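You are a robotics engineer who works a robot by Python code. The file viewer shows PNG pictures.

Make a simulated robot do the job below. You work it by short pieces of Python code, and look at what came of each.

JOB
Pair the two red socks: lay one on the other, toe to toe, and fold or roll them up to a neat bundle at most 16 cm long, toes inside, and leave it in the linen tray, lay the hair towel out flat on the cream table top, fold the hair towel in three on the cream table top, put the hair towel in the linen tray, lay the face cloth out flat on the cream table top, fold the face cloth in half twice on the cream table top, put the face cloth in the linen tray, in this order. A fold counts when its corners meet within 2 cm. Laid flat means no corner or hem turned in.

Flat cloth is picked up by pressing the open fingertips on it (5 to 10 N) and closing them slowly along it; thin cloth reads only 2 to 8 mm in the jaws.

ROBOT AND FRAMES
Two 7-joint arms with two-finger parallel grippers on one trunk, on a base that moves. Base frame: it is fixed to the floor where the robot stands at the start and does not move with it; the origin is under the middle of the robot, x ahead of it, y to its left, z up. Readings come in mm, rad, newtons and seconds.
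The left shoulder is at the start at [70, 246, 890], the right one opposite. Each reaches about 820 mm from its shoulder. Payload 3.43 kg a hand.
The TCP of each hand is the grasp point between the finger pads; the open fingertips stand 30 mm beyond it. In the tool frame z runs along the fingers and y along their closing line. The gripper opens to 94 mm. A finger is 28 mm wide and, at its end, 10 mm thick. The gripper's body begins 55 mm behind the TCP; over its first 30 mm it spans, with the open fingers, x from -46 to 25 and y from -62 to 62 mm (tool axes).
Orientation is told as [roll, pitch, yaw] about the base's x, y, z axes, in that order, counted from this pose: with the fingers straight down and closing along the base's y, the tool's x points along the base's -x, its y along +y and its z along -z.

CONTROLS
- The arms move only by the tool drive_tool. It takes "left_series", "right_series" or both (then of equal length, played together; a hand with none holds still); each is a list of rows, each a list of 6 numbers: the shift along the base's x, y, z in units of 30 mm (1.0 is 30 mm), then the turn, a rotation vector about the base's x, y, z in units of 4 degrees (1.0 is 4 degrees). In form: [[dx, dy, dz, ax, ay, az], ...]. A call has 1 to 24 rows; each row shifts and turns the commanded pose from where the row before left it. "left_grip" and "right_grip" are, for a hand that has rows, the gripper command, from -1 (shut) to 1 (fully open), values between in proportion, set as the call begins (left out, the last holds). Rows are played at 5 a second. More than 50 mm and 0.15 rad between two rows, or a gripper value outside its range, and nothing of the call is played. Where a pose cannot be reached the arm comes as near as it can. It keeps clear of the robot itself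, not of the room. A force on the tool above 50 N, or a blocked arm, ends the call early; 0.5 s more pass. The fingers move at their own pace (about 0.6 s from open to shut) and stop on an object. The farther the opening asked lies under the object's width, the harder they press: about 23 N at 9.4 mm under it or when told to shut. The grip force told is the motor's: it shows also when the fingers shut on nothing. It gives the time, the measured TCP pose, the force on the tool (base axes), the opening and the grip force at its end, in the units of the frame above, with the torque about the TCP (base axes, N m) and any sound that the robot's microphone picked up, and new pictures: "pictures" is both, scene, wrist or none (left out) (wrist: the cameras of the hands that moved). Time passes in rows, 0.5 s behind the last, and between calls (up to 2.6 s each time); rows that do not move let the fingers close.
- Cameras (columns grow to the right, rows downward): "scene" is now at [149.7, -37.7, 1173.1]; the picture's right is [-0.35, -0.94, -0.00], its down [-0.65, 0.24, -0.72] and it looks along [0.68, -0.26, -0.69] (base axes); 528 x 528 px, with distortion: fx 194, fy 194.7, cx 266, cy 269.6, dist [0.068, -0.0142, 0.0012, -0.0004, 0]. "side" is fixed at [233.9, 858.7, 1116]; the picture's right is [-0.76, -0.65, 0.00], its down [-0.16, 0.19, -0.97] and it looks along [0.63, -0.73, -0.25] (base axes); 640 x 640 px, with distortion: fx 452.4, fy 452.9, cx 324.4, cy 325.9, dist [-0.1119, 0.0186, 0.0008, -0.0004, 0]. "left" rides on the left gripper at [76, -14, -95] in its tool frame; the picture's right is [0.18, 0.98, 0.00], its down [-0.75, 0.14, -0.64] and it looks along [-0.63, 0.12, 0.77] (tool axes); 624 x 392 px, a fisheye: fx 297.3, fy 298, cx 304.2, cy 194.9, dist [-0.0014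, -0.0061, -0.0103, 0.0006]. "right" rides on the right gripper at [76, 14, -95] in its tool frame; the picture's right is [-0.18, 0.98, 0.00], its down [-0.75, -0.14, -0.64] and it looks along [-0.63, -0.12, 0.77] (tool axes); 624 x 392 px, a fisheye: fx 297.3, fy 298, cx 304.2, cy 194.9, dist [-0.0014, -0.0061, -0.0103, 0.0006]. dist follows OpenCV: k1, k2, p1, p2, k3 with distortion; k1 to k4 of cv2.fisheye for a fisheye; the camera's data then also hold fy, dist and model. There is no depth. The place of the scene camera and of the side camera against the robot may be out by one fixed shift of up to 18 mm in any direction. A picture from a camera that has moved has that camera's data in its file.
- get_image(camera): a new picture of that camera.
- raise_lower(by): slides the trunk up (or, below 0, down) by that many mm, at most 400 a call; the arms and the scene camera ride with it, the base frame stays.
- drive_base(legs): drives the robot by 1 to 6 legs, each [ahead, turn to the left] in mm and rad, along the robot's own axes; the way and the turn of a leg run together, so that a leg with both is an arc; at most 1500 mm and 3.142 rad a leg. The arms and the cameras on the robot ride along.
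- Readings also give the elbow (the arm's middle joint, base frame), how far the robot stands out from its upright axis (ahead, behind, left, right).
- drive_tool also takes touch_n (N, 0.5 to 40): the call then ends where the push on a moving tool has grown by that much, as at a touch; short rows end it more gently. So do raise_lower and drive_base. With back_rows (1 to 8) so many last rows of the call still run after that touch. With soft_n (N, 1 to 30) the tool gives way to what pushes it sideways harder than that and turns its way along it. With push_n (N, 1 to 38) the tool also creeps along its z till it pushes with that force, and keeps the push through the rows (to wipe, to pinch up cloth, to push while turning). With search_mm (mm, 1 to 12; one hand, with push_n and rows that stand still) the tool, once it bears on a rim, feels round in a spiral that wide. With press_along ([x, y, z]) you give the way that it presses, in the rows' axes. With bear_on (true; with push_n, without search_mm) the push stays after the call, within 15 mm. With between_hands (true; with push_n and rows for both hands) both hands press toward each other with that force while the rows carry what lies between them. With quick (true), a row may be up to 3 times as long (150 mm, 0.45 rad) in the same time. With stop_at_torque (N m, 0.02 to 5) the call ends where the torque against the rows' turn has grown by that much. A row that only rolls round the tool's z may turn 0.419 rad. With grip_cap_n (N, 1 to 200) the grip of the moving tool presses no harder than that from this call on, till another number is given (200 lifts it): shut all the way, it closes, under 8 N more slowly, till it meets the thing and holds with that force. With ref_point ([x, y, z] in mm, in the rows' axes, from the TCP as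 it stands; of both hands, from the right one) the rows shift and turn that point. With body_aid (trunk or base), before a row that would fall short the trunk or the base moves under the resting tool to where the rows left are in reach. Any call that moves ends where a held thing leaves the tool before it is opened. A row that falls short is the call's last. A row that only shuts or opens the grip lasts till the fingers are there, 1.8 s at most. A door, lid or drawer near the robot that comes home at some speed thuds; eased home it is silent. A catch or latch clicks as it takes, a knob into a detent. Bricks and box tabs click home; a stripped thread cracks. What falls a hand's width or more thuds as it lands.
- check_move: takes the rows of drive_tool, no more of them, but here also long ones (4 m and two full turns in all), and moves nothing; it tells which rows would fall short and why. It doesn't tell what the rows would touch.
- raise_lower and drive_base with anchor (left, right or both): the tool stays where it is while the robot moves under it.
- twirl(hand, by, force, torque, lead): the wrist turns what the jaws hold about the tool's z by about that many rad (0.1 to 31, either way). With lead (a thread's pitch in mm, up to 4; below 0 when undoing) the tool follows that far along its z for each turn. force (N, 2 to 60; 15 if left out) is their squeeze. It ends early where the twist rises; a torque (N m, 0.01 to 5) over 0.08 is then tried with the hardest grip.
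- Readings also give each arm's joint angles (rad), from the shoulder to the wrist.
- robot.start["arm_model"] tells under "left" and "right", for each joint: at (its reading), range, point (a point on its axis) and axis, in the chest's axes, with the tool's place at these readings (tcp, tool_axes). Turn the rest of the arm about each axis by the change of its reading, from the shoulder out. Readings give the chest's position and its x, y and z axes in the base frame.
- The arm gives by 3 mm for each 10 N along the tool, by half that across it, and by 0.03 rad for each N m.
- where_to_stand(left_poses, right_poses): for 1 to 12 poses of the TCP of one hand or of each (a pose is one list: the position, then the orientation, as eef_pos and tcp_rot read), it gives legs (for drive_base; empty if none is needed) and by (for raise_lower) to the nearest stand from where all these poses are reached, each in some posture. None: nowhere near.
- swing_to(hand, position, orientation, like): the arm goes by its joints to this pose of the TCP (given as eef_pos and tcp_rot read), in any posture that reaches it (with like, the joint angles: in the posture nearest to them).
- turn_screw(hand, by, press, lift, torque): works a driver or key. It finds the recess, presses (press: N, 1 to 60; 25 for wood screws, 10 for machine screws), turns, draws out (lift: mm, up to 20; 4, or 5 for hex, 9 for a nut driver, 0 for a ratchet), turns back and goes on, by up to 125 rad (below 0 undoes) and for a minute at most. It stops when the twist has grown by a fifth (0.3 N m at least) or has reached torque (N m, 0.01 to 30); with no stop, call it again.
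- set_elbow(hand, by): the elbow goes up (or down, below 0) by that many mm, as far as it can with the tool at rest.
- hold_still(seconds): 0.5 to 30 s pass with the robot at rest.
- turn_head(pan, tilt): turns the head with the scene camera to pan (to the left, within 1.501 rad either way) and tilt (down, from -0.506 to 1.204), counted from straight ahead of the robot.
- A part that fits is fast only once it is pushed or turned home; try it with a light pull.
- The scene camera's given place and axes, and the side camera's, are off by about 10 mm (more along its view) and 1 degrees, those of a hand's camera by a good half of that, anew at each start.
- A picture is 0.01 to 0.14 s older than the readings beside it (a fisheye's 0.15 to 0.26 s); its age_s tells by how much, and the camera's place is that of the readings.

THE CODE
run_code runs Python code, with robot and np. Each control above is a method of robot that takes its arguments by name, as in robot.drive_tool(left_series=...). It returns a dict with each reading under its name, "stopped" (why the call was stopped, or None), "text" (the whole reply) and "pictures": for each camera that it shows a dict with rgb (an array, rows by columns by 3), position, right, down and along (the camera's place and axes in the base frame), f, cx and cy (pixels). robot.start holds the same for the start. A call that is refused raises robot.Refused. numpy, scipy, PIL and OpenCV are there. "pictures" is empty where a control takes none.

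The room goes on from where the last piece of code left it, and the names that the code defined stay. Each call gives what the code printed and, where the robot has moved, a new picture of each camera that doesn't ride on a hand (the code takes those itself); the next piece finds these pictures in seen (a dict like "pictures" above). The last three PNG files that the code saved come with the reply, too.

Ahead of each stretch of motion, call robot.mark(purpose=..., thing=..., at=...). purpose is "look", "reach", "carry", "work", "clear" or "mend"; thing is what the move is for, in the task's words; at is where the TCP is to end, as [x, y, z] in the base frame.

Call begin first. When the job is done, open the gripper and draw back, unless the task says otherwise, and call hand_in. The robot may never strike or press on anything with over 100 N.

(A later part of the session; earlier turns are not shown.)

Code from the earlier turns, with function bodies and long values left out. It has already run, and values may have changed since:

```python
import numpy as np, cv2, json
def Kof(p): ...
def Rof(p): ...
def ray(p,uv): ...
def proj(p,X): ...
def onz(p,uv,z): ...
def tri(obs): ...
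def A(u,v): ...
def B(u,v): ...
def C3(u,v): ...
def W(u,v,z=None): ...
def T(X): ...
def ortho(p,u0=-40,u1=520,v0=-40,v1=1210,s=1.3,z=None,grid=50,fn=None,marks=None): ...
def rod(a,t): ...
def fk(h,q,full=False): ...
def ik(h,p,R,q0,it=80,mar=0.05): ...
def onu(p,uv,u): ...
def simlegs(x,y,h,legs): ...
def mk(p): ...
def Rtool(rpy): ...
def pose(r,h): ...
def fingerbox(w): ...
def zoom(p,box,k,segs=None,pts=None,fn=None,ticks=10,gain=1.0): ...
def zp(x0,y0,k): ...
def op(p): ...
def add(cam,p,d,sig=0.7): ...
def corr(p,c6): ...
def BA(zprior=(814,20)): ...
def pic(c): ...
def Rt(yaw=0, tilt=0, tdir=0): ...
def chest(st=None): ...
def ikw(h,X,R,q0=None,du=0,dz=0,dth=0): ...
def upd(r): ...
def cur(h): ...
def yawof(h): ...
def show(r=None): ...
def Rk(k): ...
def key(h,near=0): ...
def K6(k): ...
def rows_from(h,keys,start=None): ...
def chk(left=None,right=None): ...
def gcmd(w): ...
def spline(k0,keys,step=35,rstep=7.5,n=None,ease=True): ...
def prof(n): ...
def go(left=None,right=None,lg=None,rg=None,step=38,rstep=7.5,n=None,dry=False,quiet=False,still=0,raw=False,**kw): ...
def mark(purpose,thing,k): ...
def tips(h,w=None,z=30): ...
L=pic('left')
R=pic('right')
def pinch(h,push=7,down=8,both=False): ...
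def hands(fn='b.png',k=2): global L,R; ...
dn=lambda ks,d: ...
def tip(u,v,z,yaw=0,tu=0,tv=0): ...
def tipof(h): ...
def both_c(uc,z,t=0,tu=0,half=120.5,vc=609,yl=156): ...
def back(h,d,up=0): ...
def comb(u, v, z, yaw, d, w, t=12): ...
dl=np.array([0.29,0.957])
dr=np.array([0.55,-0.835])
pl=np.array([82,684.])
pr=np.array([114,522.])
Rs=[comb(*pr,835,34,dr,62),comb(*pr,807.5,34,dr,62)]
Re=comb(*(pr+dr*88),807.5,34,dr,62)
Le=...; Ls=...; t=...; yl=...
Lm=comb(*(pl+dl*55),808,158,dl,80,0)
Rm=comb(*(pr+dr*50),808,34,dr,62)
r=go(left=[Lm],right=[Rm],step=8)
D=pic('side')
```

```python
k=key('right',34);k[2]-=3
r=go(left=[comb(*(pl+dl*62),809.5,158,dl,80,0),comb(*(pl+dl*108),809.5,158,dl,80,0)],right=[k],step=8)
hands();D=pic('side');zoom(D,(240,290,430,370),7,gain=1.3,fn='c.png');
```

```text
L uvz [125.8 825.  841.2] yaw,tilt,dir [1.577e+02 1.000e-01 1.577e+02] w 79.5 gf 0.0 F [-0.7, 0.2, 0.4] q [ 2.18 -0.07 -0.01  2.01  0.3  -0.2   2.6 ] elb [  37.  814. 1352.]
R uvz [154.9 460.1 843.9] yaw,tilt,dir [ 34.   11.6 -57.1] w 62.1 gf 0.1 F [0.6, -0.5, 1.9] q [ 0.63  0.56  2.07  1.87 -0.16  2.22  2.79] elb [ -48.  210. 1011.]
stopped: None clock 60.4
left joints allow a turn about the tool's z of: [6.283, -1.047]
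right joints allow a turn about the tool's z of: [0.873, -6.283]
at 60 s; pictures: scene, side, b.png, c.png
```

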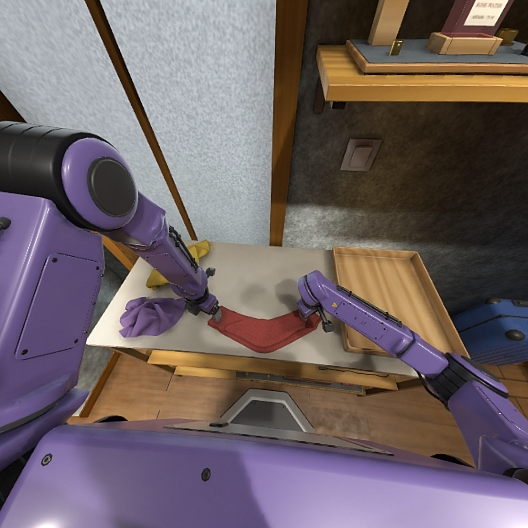

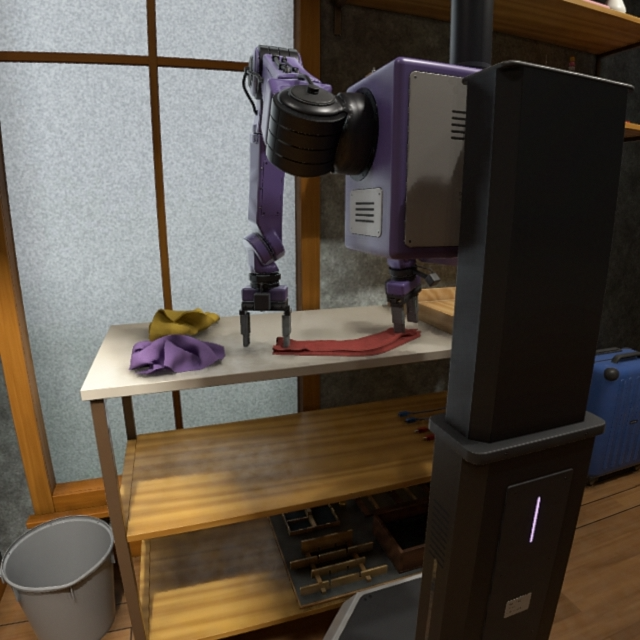

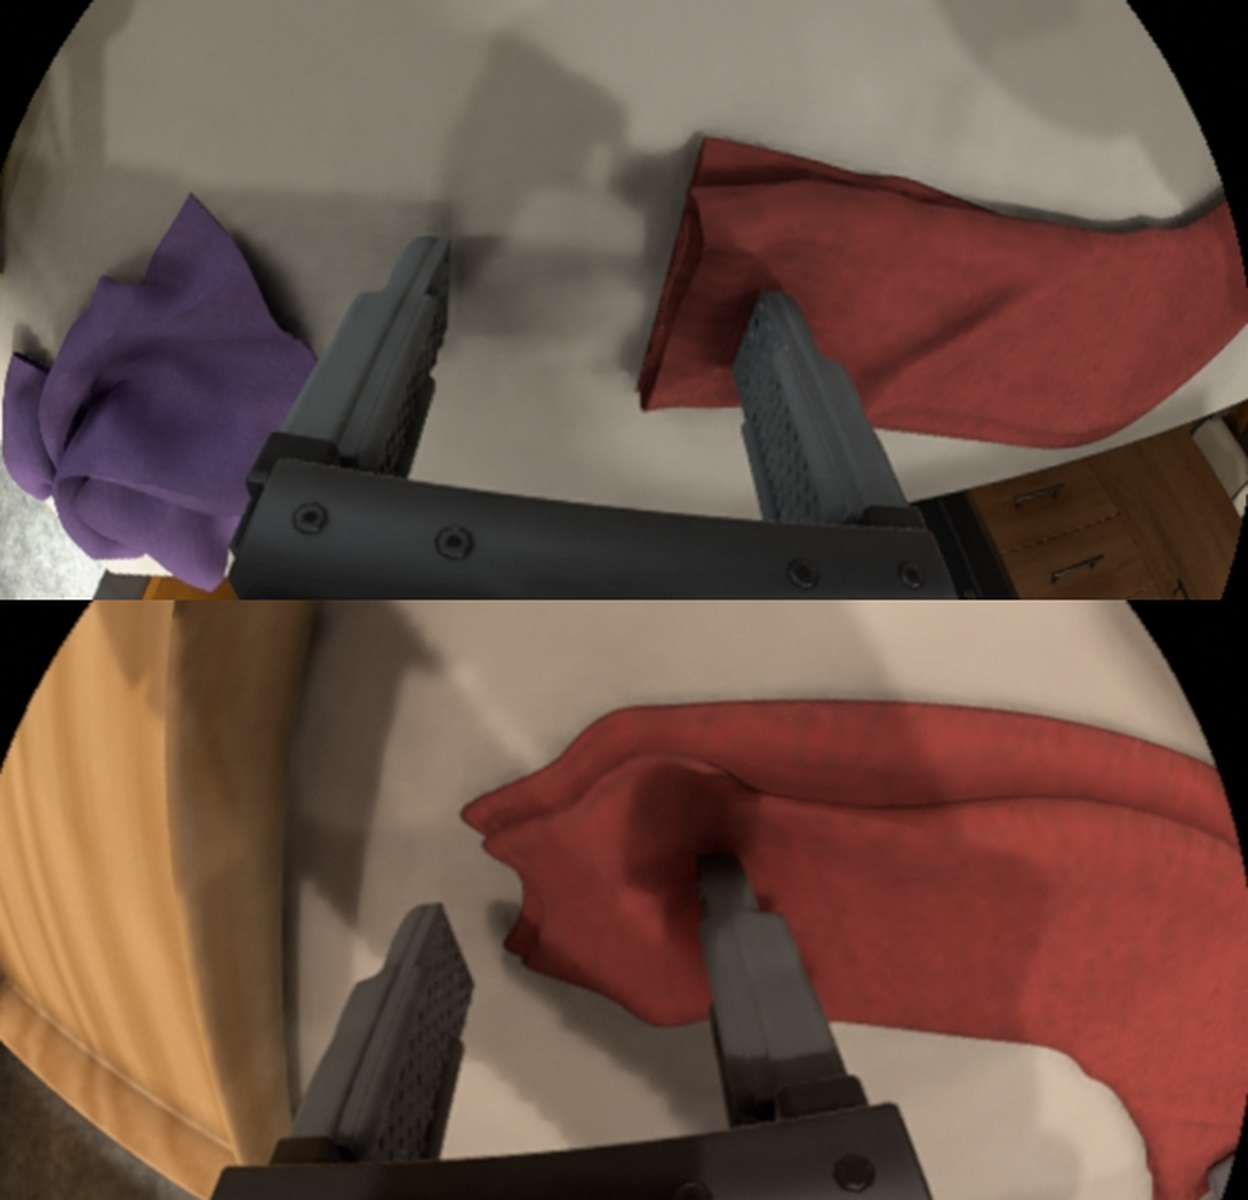

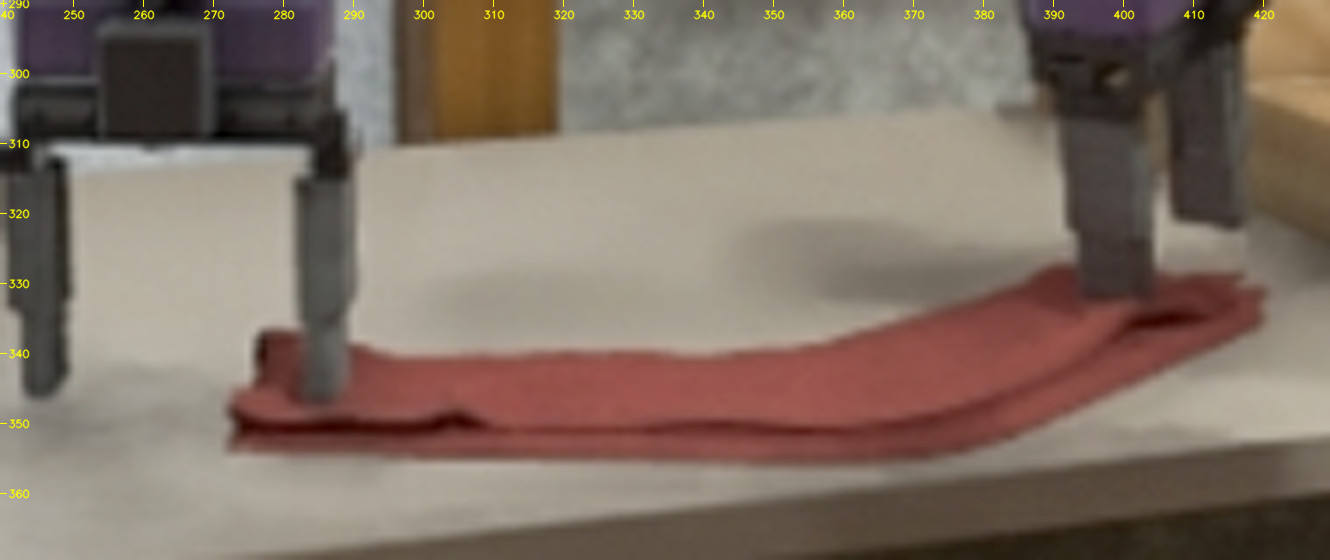

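```python
mark('clear','red socks',(130,850,960))
r=go(left=[(126,830,885,156),(130,850,950,80),(125,840,960,-15)],right=[(160,457,870,34,4,-6),(160,452,890,32)],rg=50,lg=60)
hands();S=pic('scene')
ortho(S,u0=-20,u1=260,v0=380,v1=850,s=3,z=805,fn='a.png')
ortho(R,u0=40,u1=230,v0=380,v1=620,s=4,z=805,grid=20,fn='c.png',marks=tips('right'));
```

```text
L uvz [125.2 839.5 959. ] yaw,tilt,dir [ -14.8    0.4 -143.5] w 59.7 gf 0.1 F [0.0, -0.1, 0.5] q [ 2.53  0.54  0.21  2.17 -0.82 -0.78  0.72] elb [ -47.  977. 1401.]
R uvz [159.  450.3 889.5] yaw,tilt,dir [ 31.9   0.5 -37.5] w 50.1 gf 0.0 F [0.4, -0.3, 0.3] q [0.63 0.61 2.25 1.92 0.05 2.27 2.72] elb [ -52.  197. 1022.]
stopped: None clock 67.1
left joints allow a turn about the tool's z of: [4.189, -3.665]
right joints allow a turn about the tool's z of: [0.698, -6.283]
at 67 s; pictures: scene, side, b.png, a.png, c.png
```

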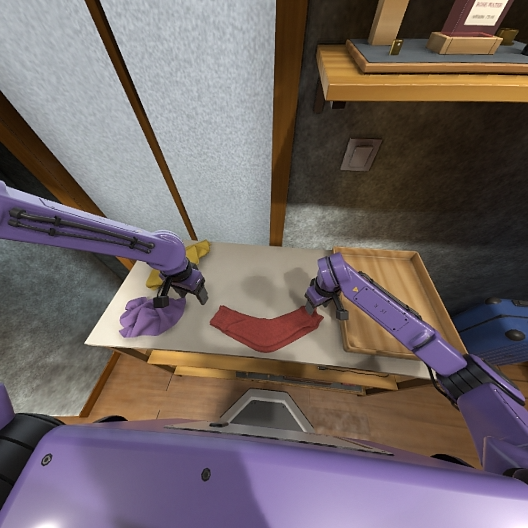

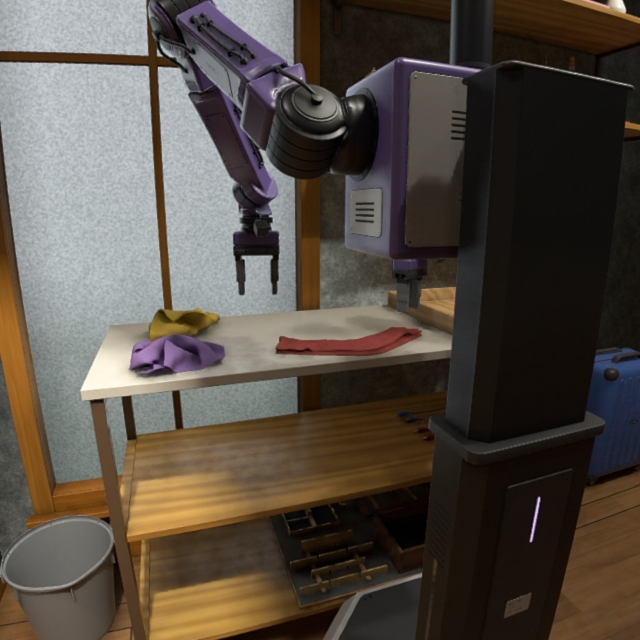

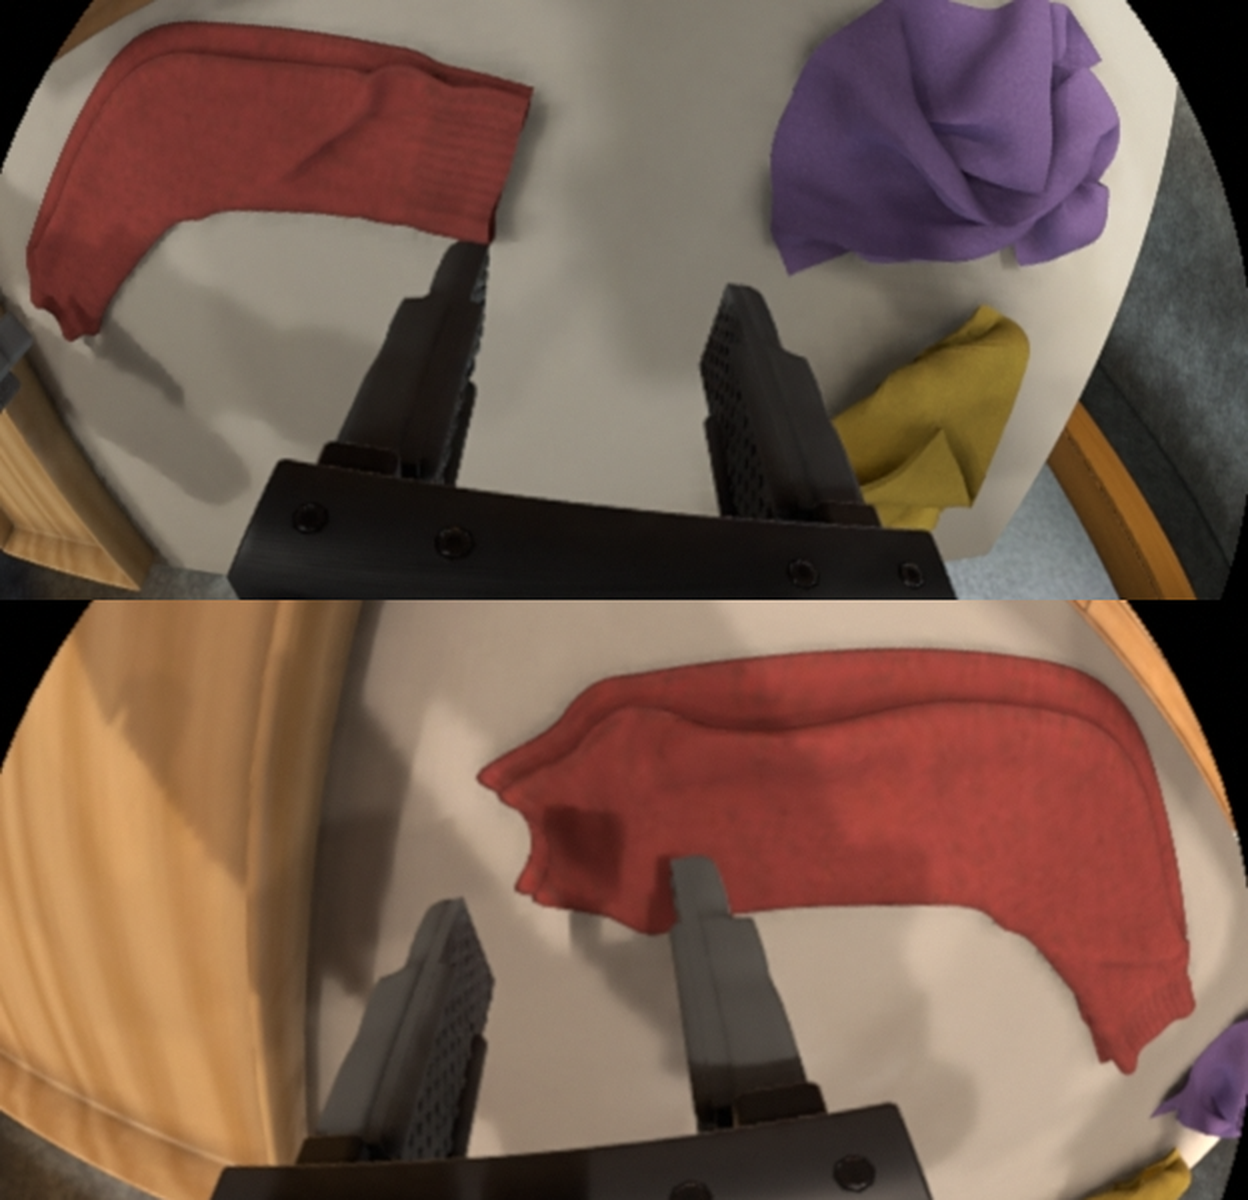

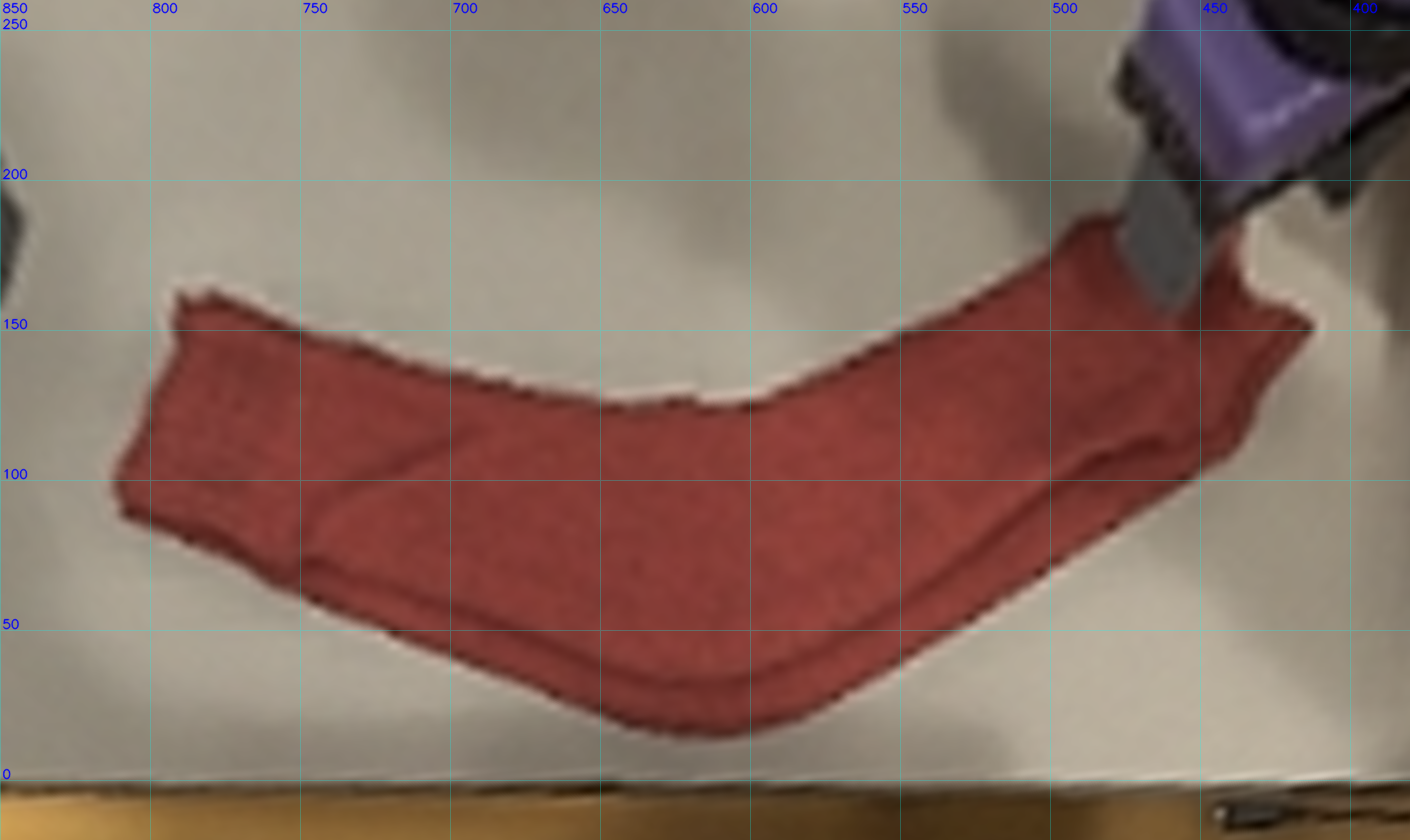

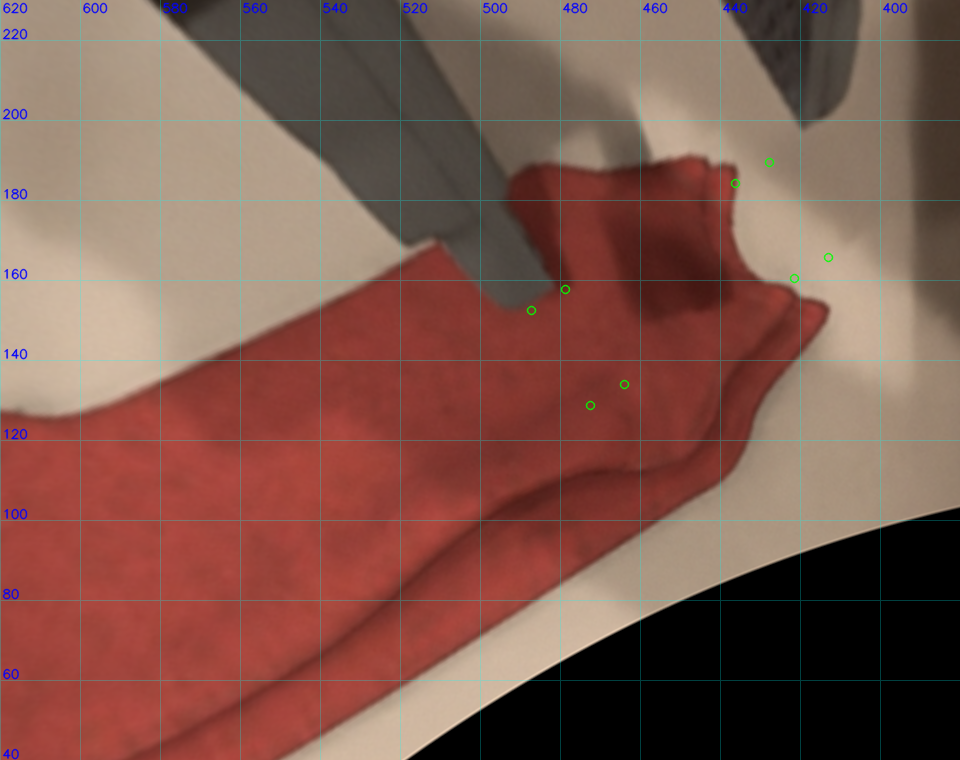

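```python
Lp1=L
mark('reach','red socks',(146,471,836))
r=go(right=[(146,472,845,31)],rg=54,step=15,quiet=True)
r=pinch('right',push=8)
hands();S=pic('scene')
ortho(S,u0=-20,u1=260,v0=380,v1=850,s=3,z=805,fn='a.png');
```

```text
touch [array([146.1, 473.1, 834.2])] [[0.5, 0.2, 1.8]] True
L uvz [124.8 840.4 960. ] yaw,tilt,dir [ -14.8    0.3 -126.6] w 59.7 gf 0.1 F [-0.5, 1.2, -0.1] q [ 2.53  0.54  0.21  2.17 -0.82 -0.78  0.72] elb [ -47.  977. 1401.]
R uvz [146.6 473.2 835.3] yaw,tilt,dir [31.2  0.3 68. ] w 8.1 gf 5.7 F [-0.1, 1.4, 8.1] q [ 0.52  0.53  2.22  1.84 -0.    2.13  2.8 ] elb [-69. 215. 993.]
stopped: None clock 76.8
right joints allow a turn about the tool's z of: [0.524, -6.283]
at 77 s; pictures: scene, side, b.png, a.png
```

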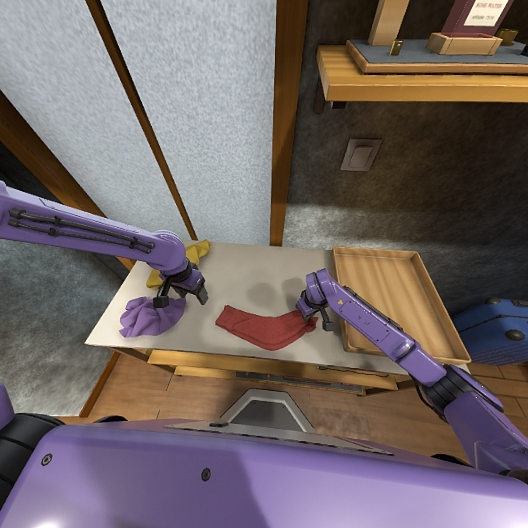

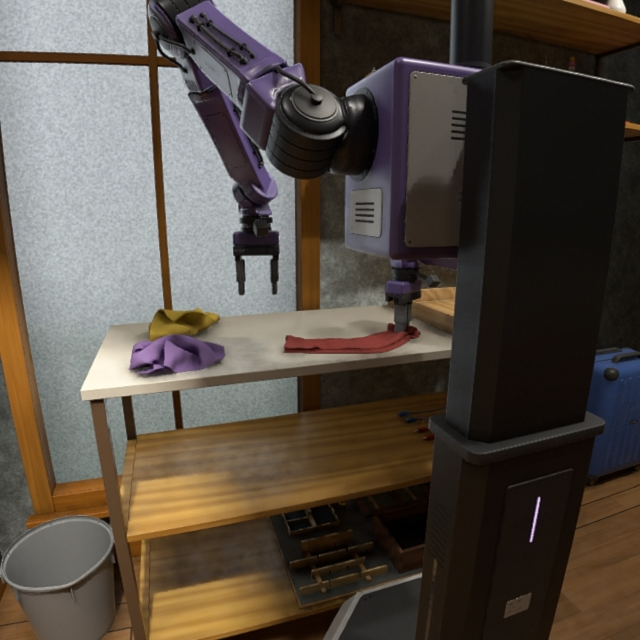

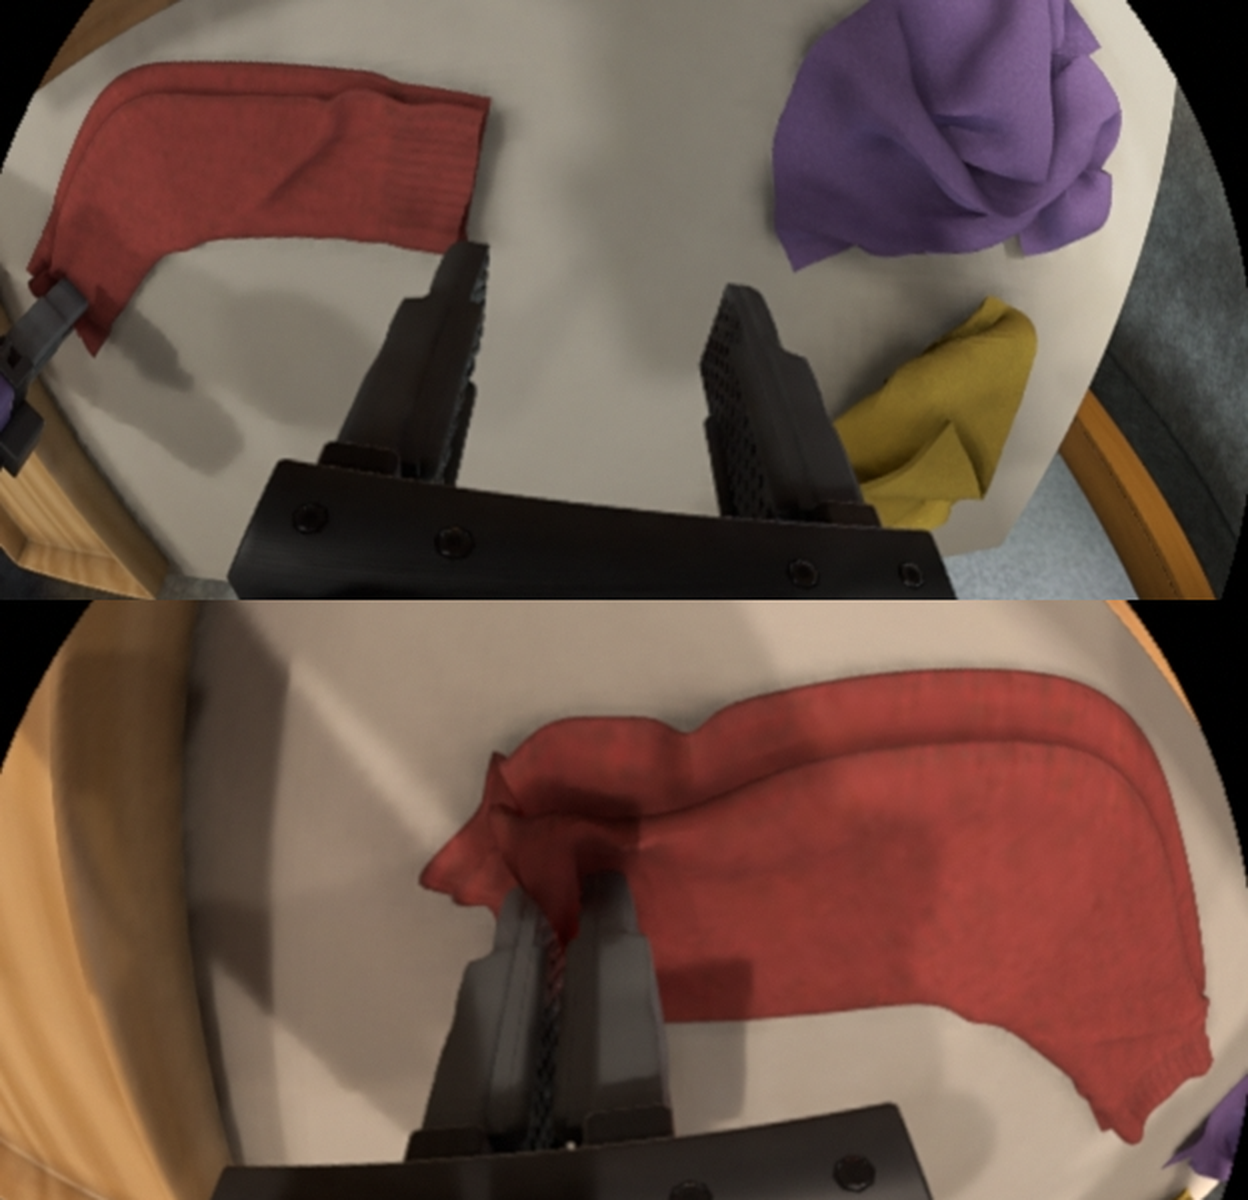

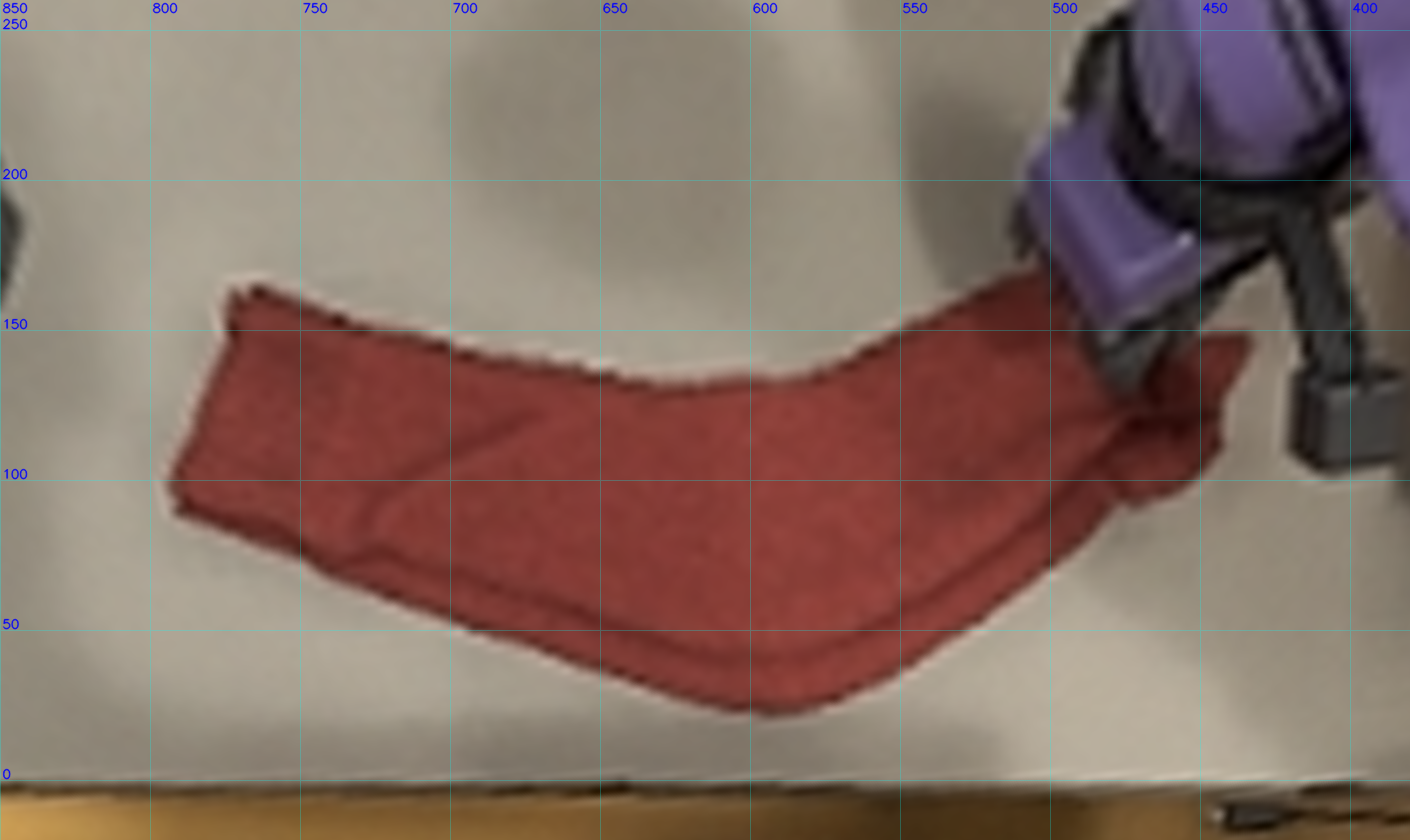

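```python
pa=[tip(136,487,838,28),tip(112,527,868,18,1,-8),tip(100,568,858,9,2,-17),tip(94,595,826,4,3,-25)]
r=go(right=pa,dry=True)
if 'every row' in r['text']:
    mark('work','red socks',pa[-1])
    r=go(right=pa,step=13,rg=0,grip_cap_n=200)
    hands();S=pic('scene');D=pic('side');zoom(D,(260,290,430,370),7,gain=1.3,fn='c.png')
    ortho(S,u0=-20,u1=260,v0=380,v1=850,s=3,z=808,fn='a.png');
```

```text
7 rows: right hand would fall short: row 6, 7 (row 6: joint 6, 7 at its end (1 is at the shoulder); short by 19.0 mm and 0.087 rad; another posture of the arm reaches the last pose; with body_aid the robot looks for a place from which the rows are in reach)
at 77 s; pictures: scene, side
```

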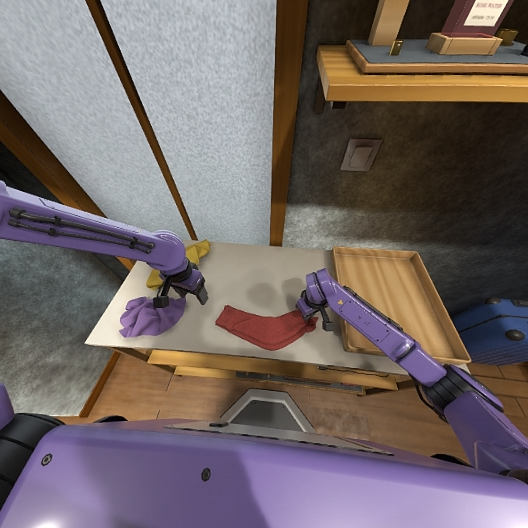

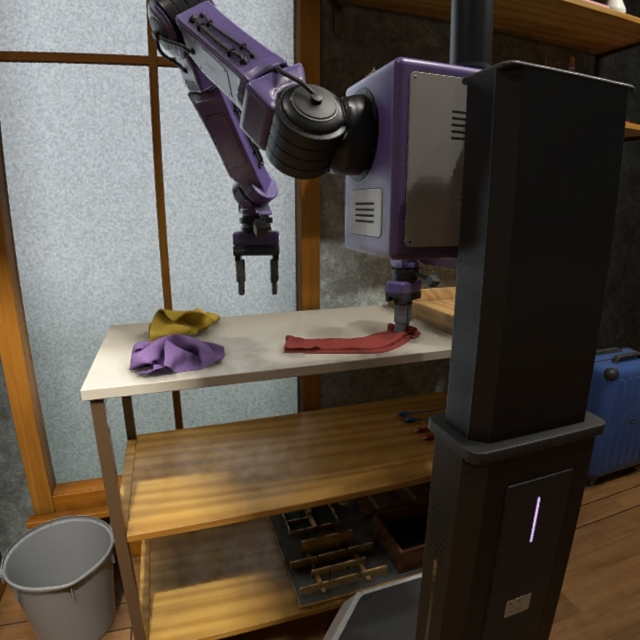

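```python
for tl,yw in ((18,10),(12,10),(8,12),(0,12)):
    pa=[tip(136,487,838,28),tip(112,527,868,21,0,-tl*.3),tip(100,568,858,yw+4,0,-tl*.7),tip(94,597,825,yw,0,-tl)]
    r=go(right=pa,dry=True)
    if 'every row' in r['text']:break
if 'every row' in r['text']:
    print(tl,yw)
    mark('work','red socks',pa[-1])
    r=go(right=pa,step=13,rg=0,grip_cap_n=200)
    hands();S=pic('scene');D=pic('side');zoom(D,(260,290,430,370),7,gain=1.3,fn='c.png')
    ortho(S,u0=-20,u1=260,v0=380,v1=850,s=3,z=808,fn='a.png');
```

```text
7 rows: every row is in reach
18 10
L uvz [124.3 841.3 960.1] yaw,tilt,dir [ -14.8    0.4 -143.5] w 59.7 gf 0.1 F [-0.5, -0.2, 0.7] q [ 2.53  0.54  0.21  2.17 -0.82 -0.78  0.72] elb [ -47.  977. 1401.]
R uvz [ 93.7 607.5 849.1] yaw,tilt,dir [  9.9  18.2 -90.9] w 7.5 gf 4.2 F [0.9, 0.6, 0.3] q [ 0.72  0.07  1.88  1.58 -0.59  2.76  3.03] elb [ -15.  349. 1001.]
stopped: None clock 80.8
right joints allow a turn about the tool's z of: [0.0, -6.283]
at 81 s; pictures: scene, side, b.png, c.png, a.png
```

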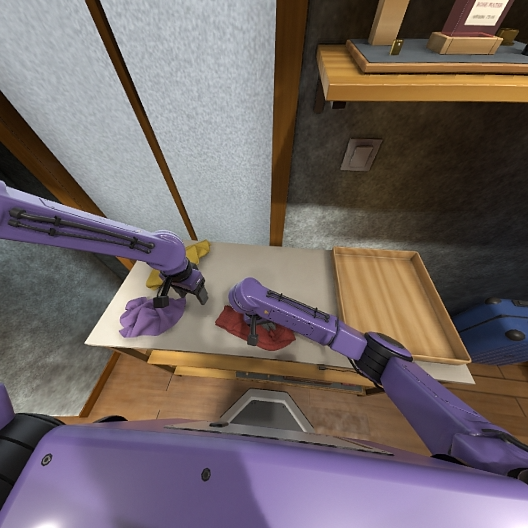

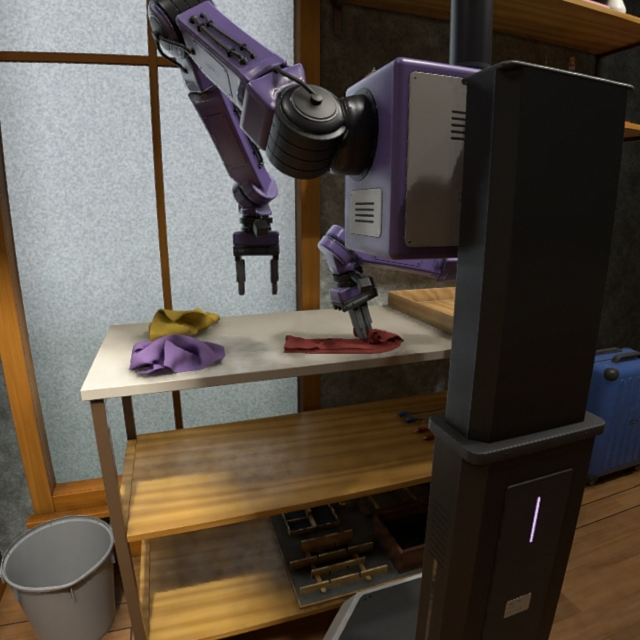

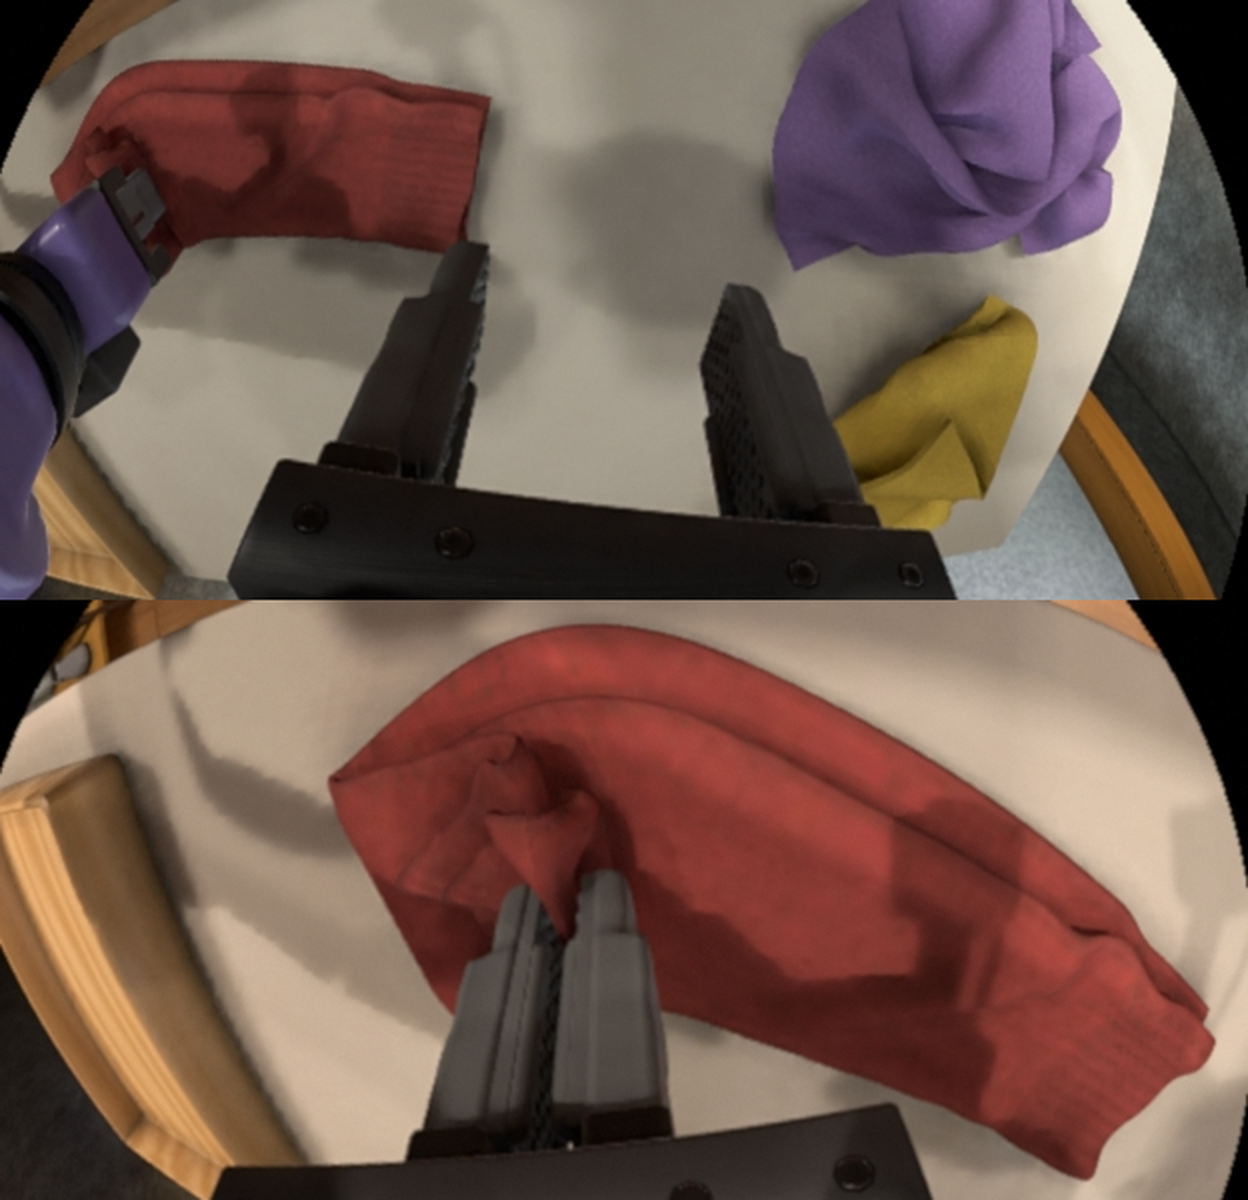

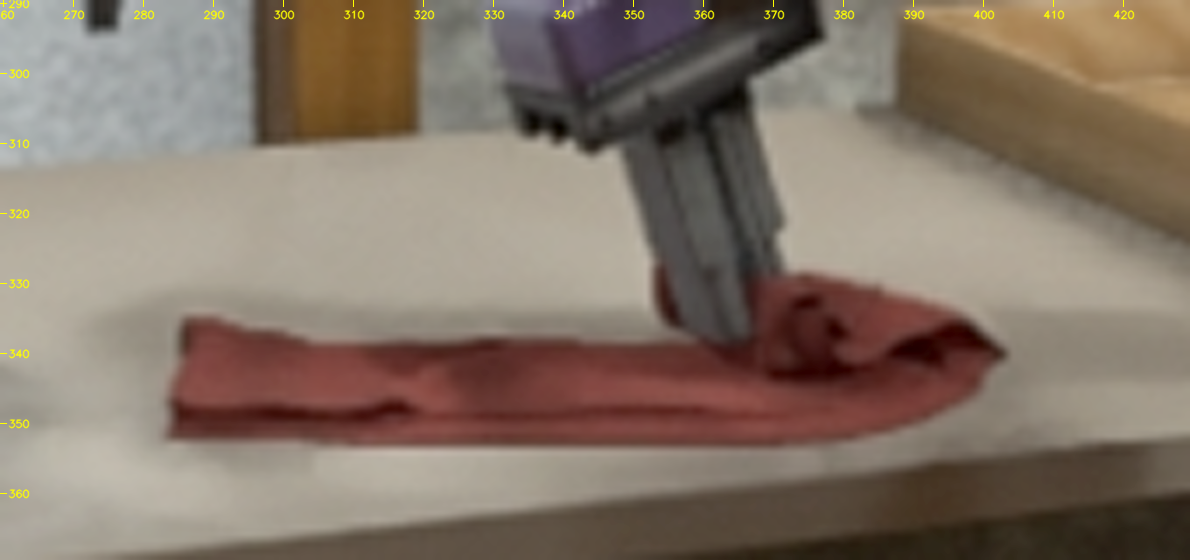

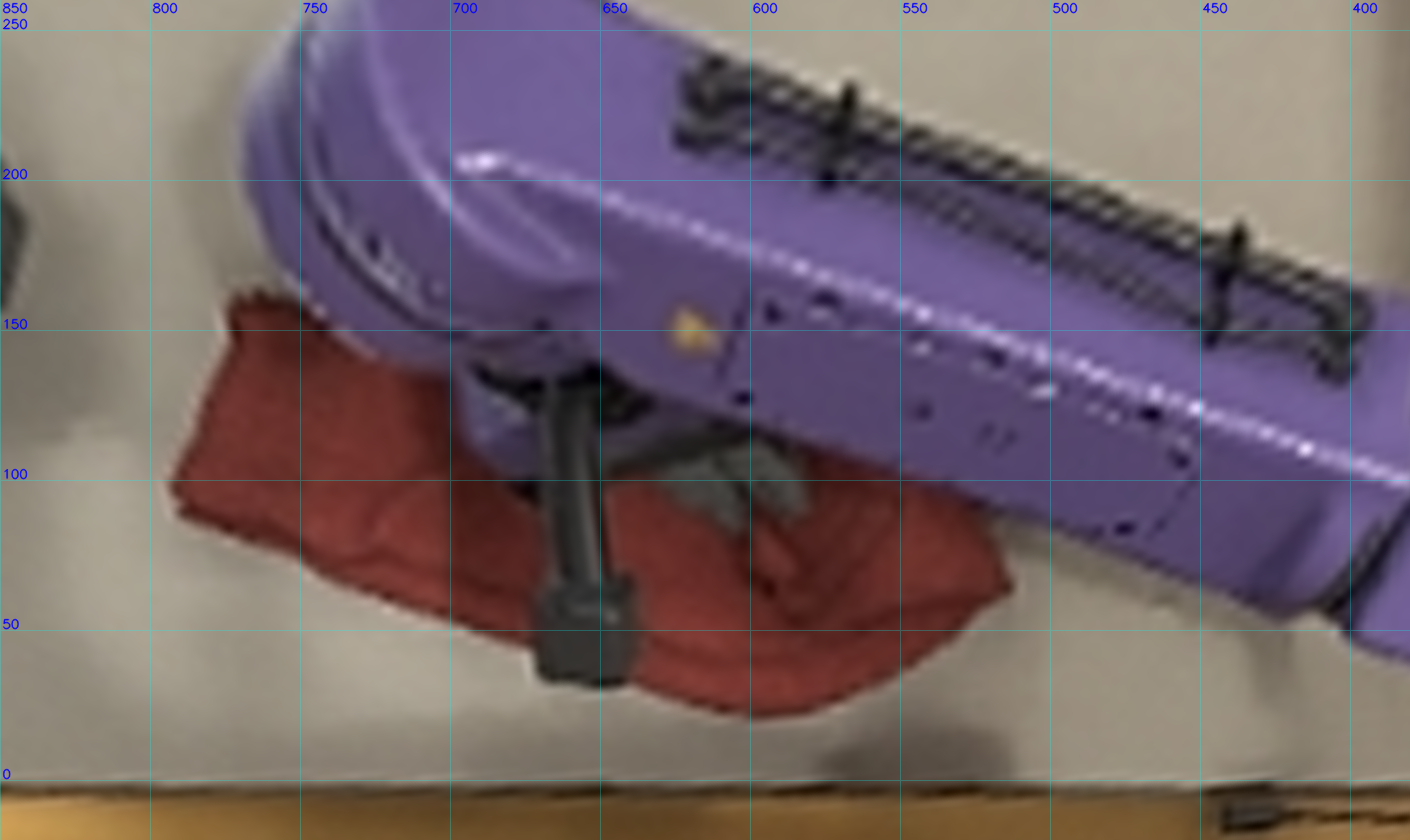

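```python
mark('clear','red socks',(120,490,930))
a=back('right',45)
r=go(right=[a],rg=32,step=10,quiet=True)
mark('reach','red socks',(114,742,850))
r=go(right=[(100,580,930,16,0,-5),(115,490,935,20)],left=[(118,770,900,-17),(114,744,862,-17)],lg=50,rg=94,step=25)
hands();S=pic('scene')
ortho(S,u0=-20,u1=200,v0=480,v1=820,s=3,z=808,fn='a.png')
ortho(L,u0=0,u1=200,v0=500,v1=820,s=4,z=805,grid=20,fn='c.png',marks=tips('left'));
```

```text
L uvz [114.  742.8 859.4] yaw,tilt,dir [-17.1   0.2  72.9] w 49.7 gf 0.0 F [1.3, -0.8, -0.5] q [ 2.19  0.12  0.34  2.05 -1.   -0.44  1.  ] elb [  35.  859. 1357.]
R uvz [115.9 489.3 937.1] yaw,tilt,dir [ 20.2   0.4 102.1] w 93.9 gf 0.1 F [-0.3, -0.7, 0.2] q [ 0.58  0.49  2.31  2.07 -0.3   2.69  2.73] elb [ -50.  223. 1001.]
stopped: None clock 84.3
left joints allow a turn about the tool's z of: [4.363, -3.316]
right joints allow a turn about the tool's z of: [0.349, -6.283]
at 84 s; pictures: scene, side, b.png, a.png, c.png
```

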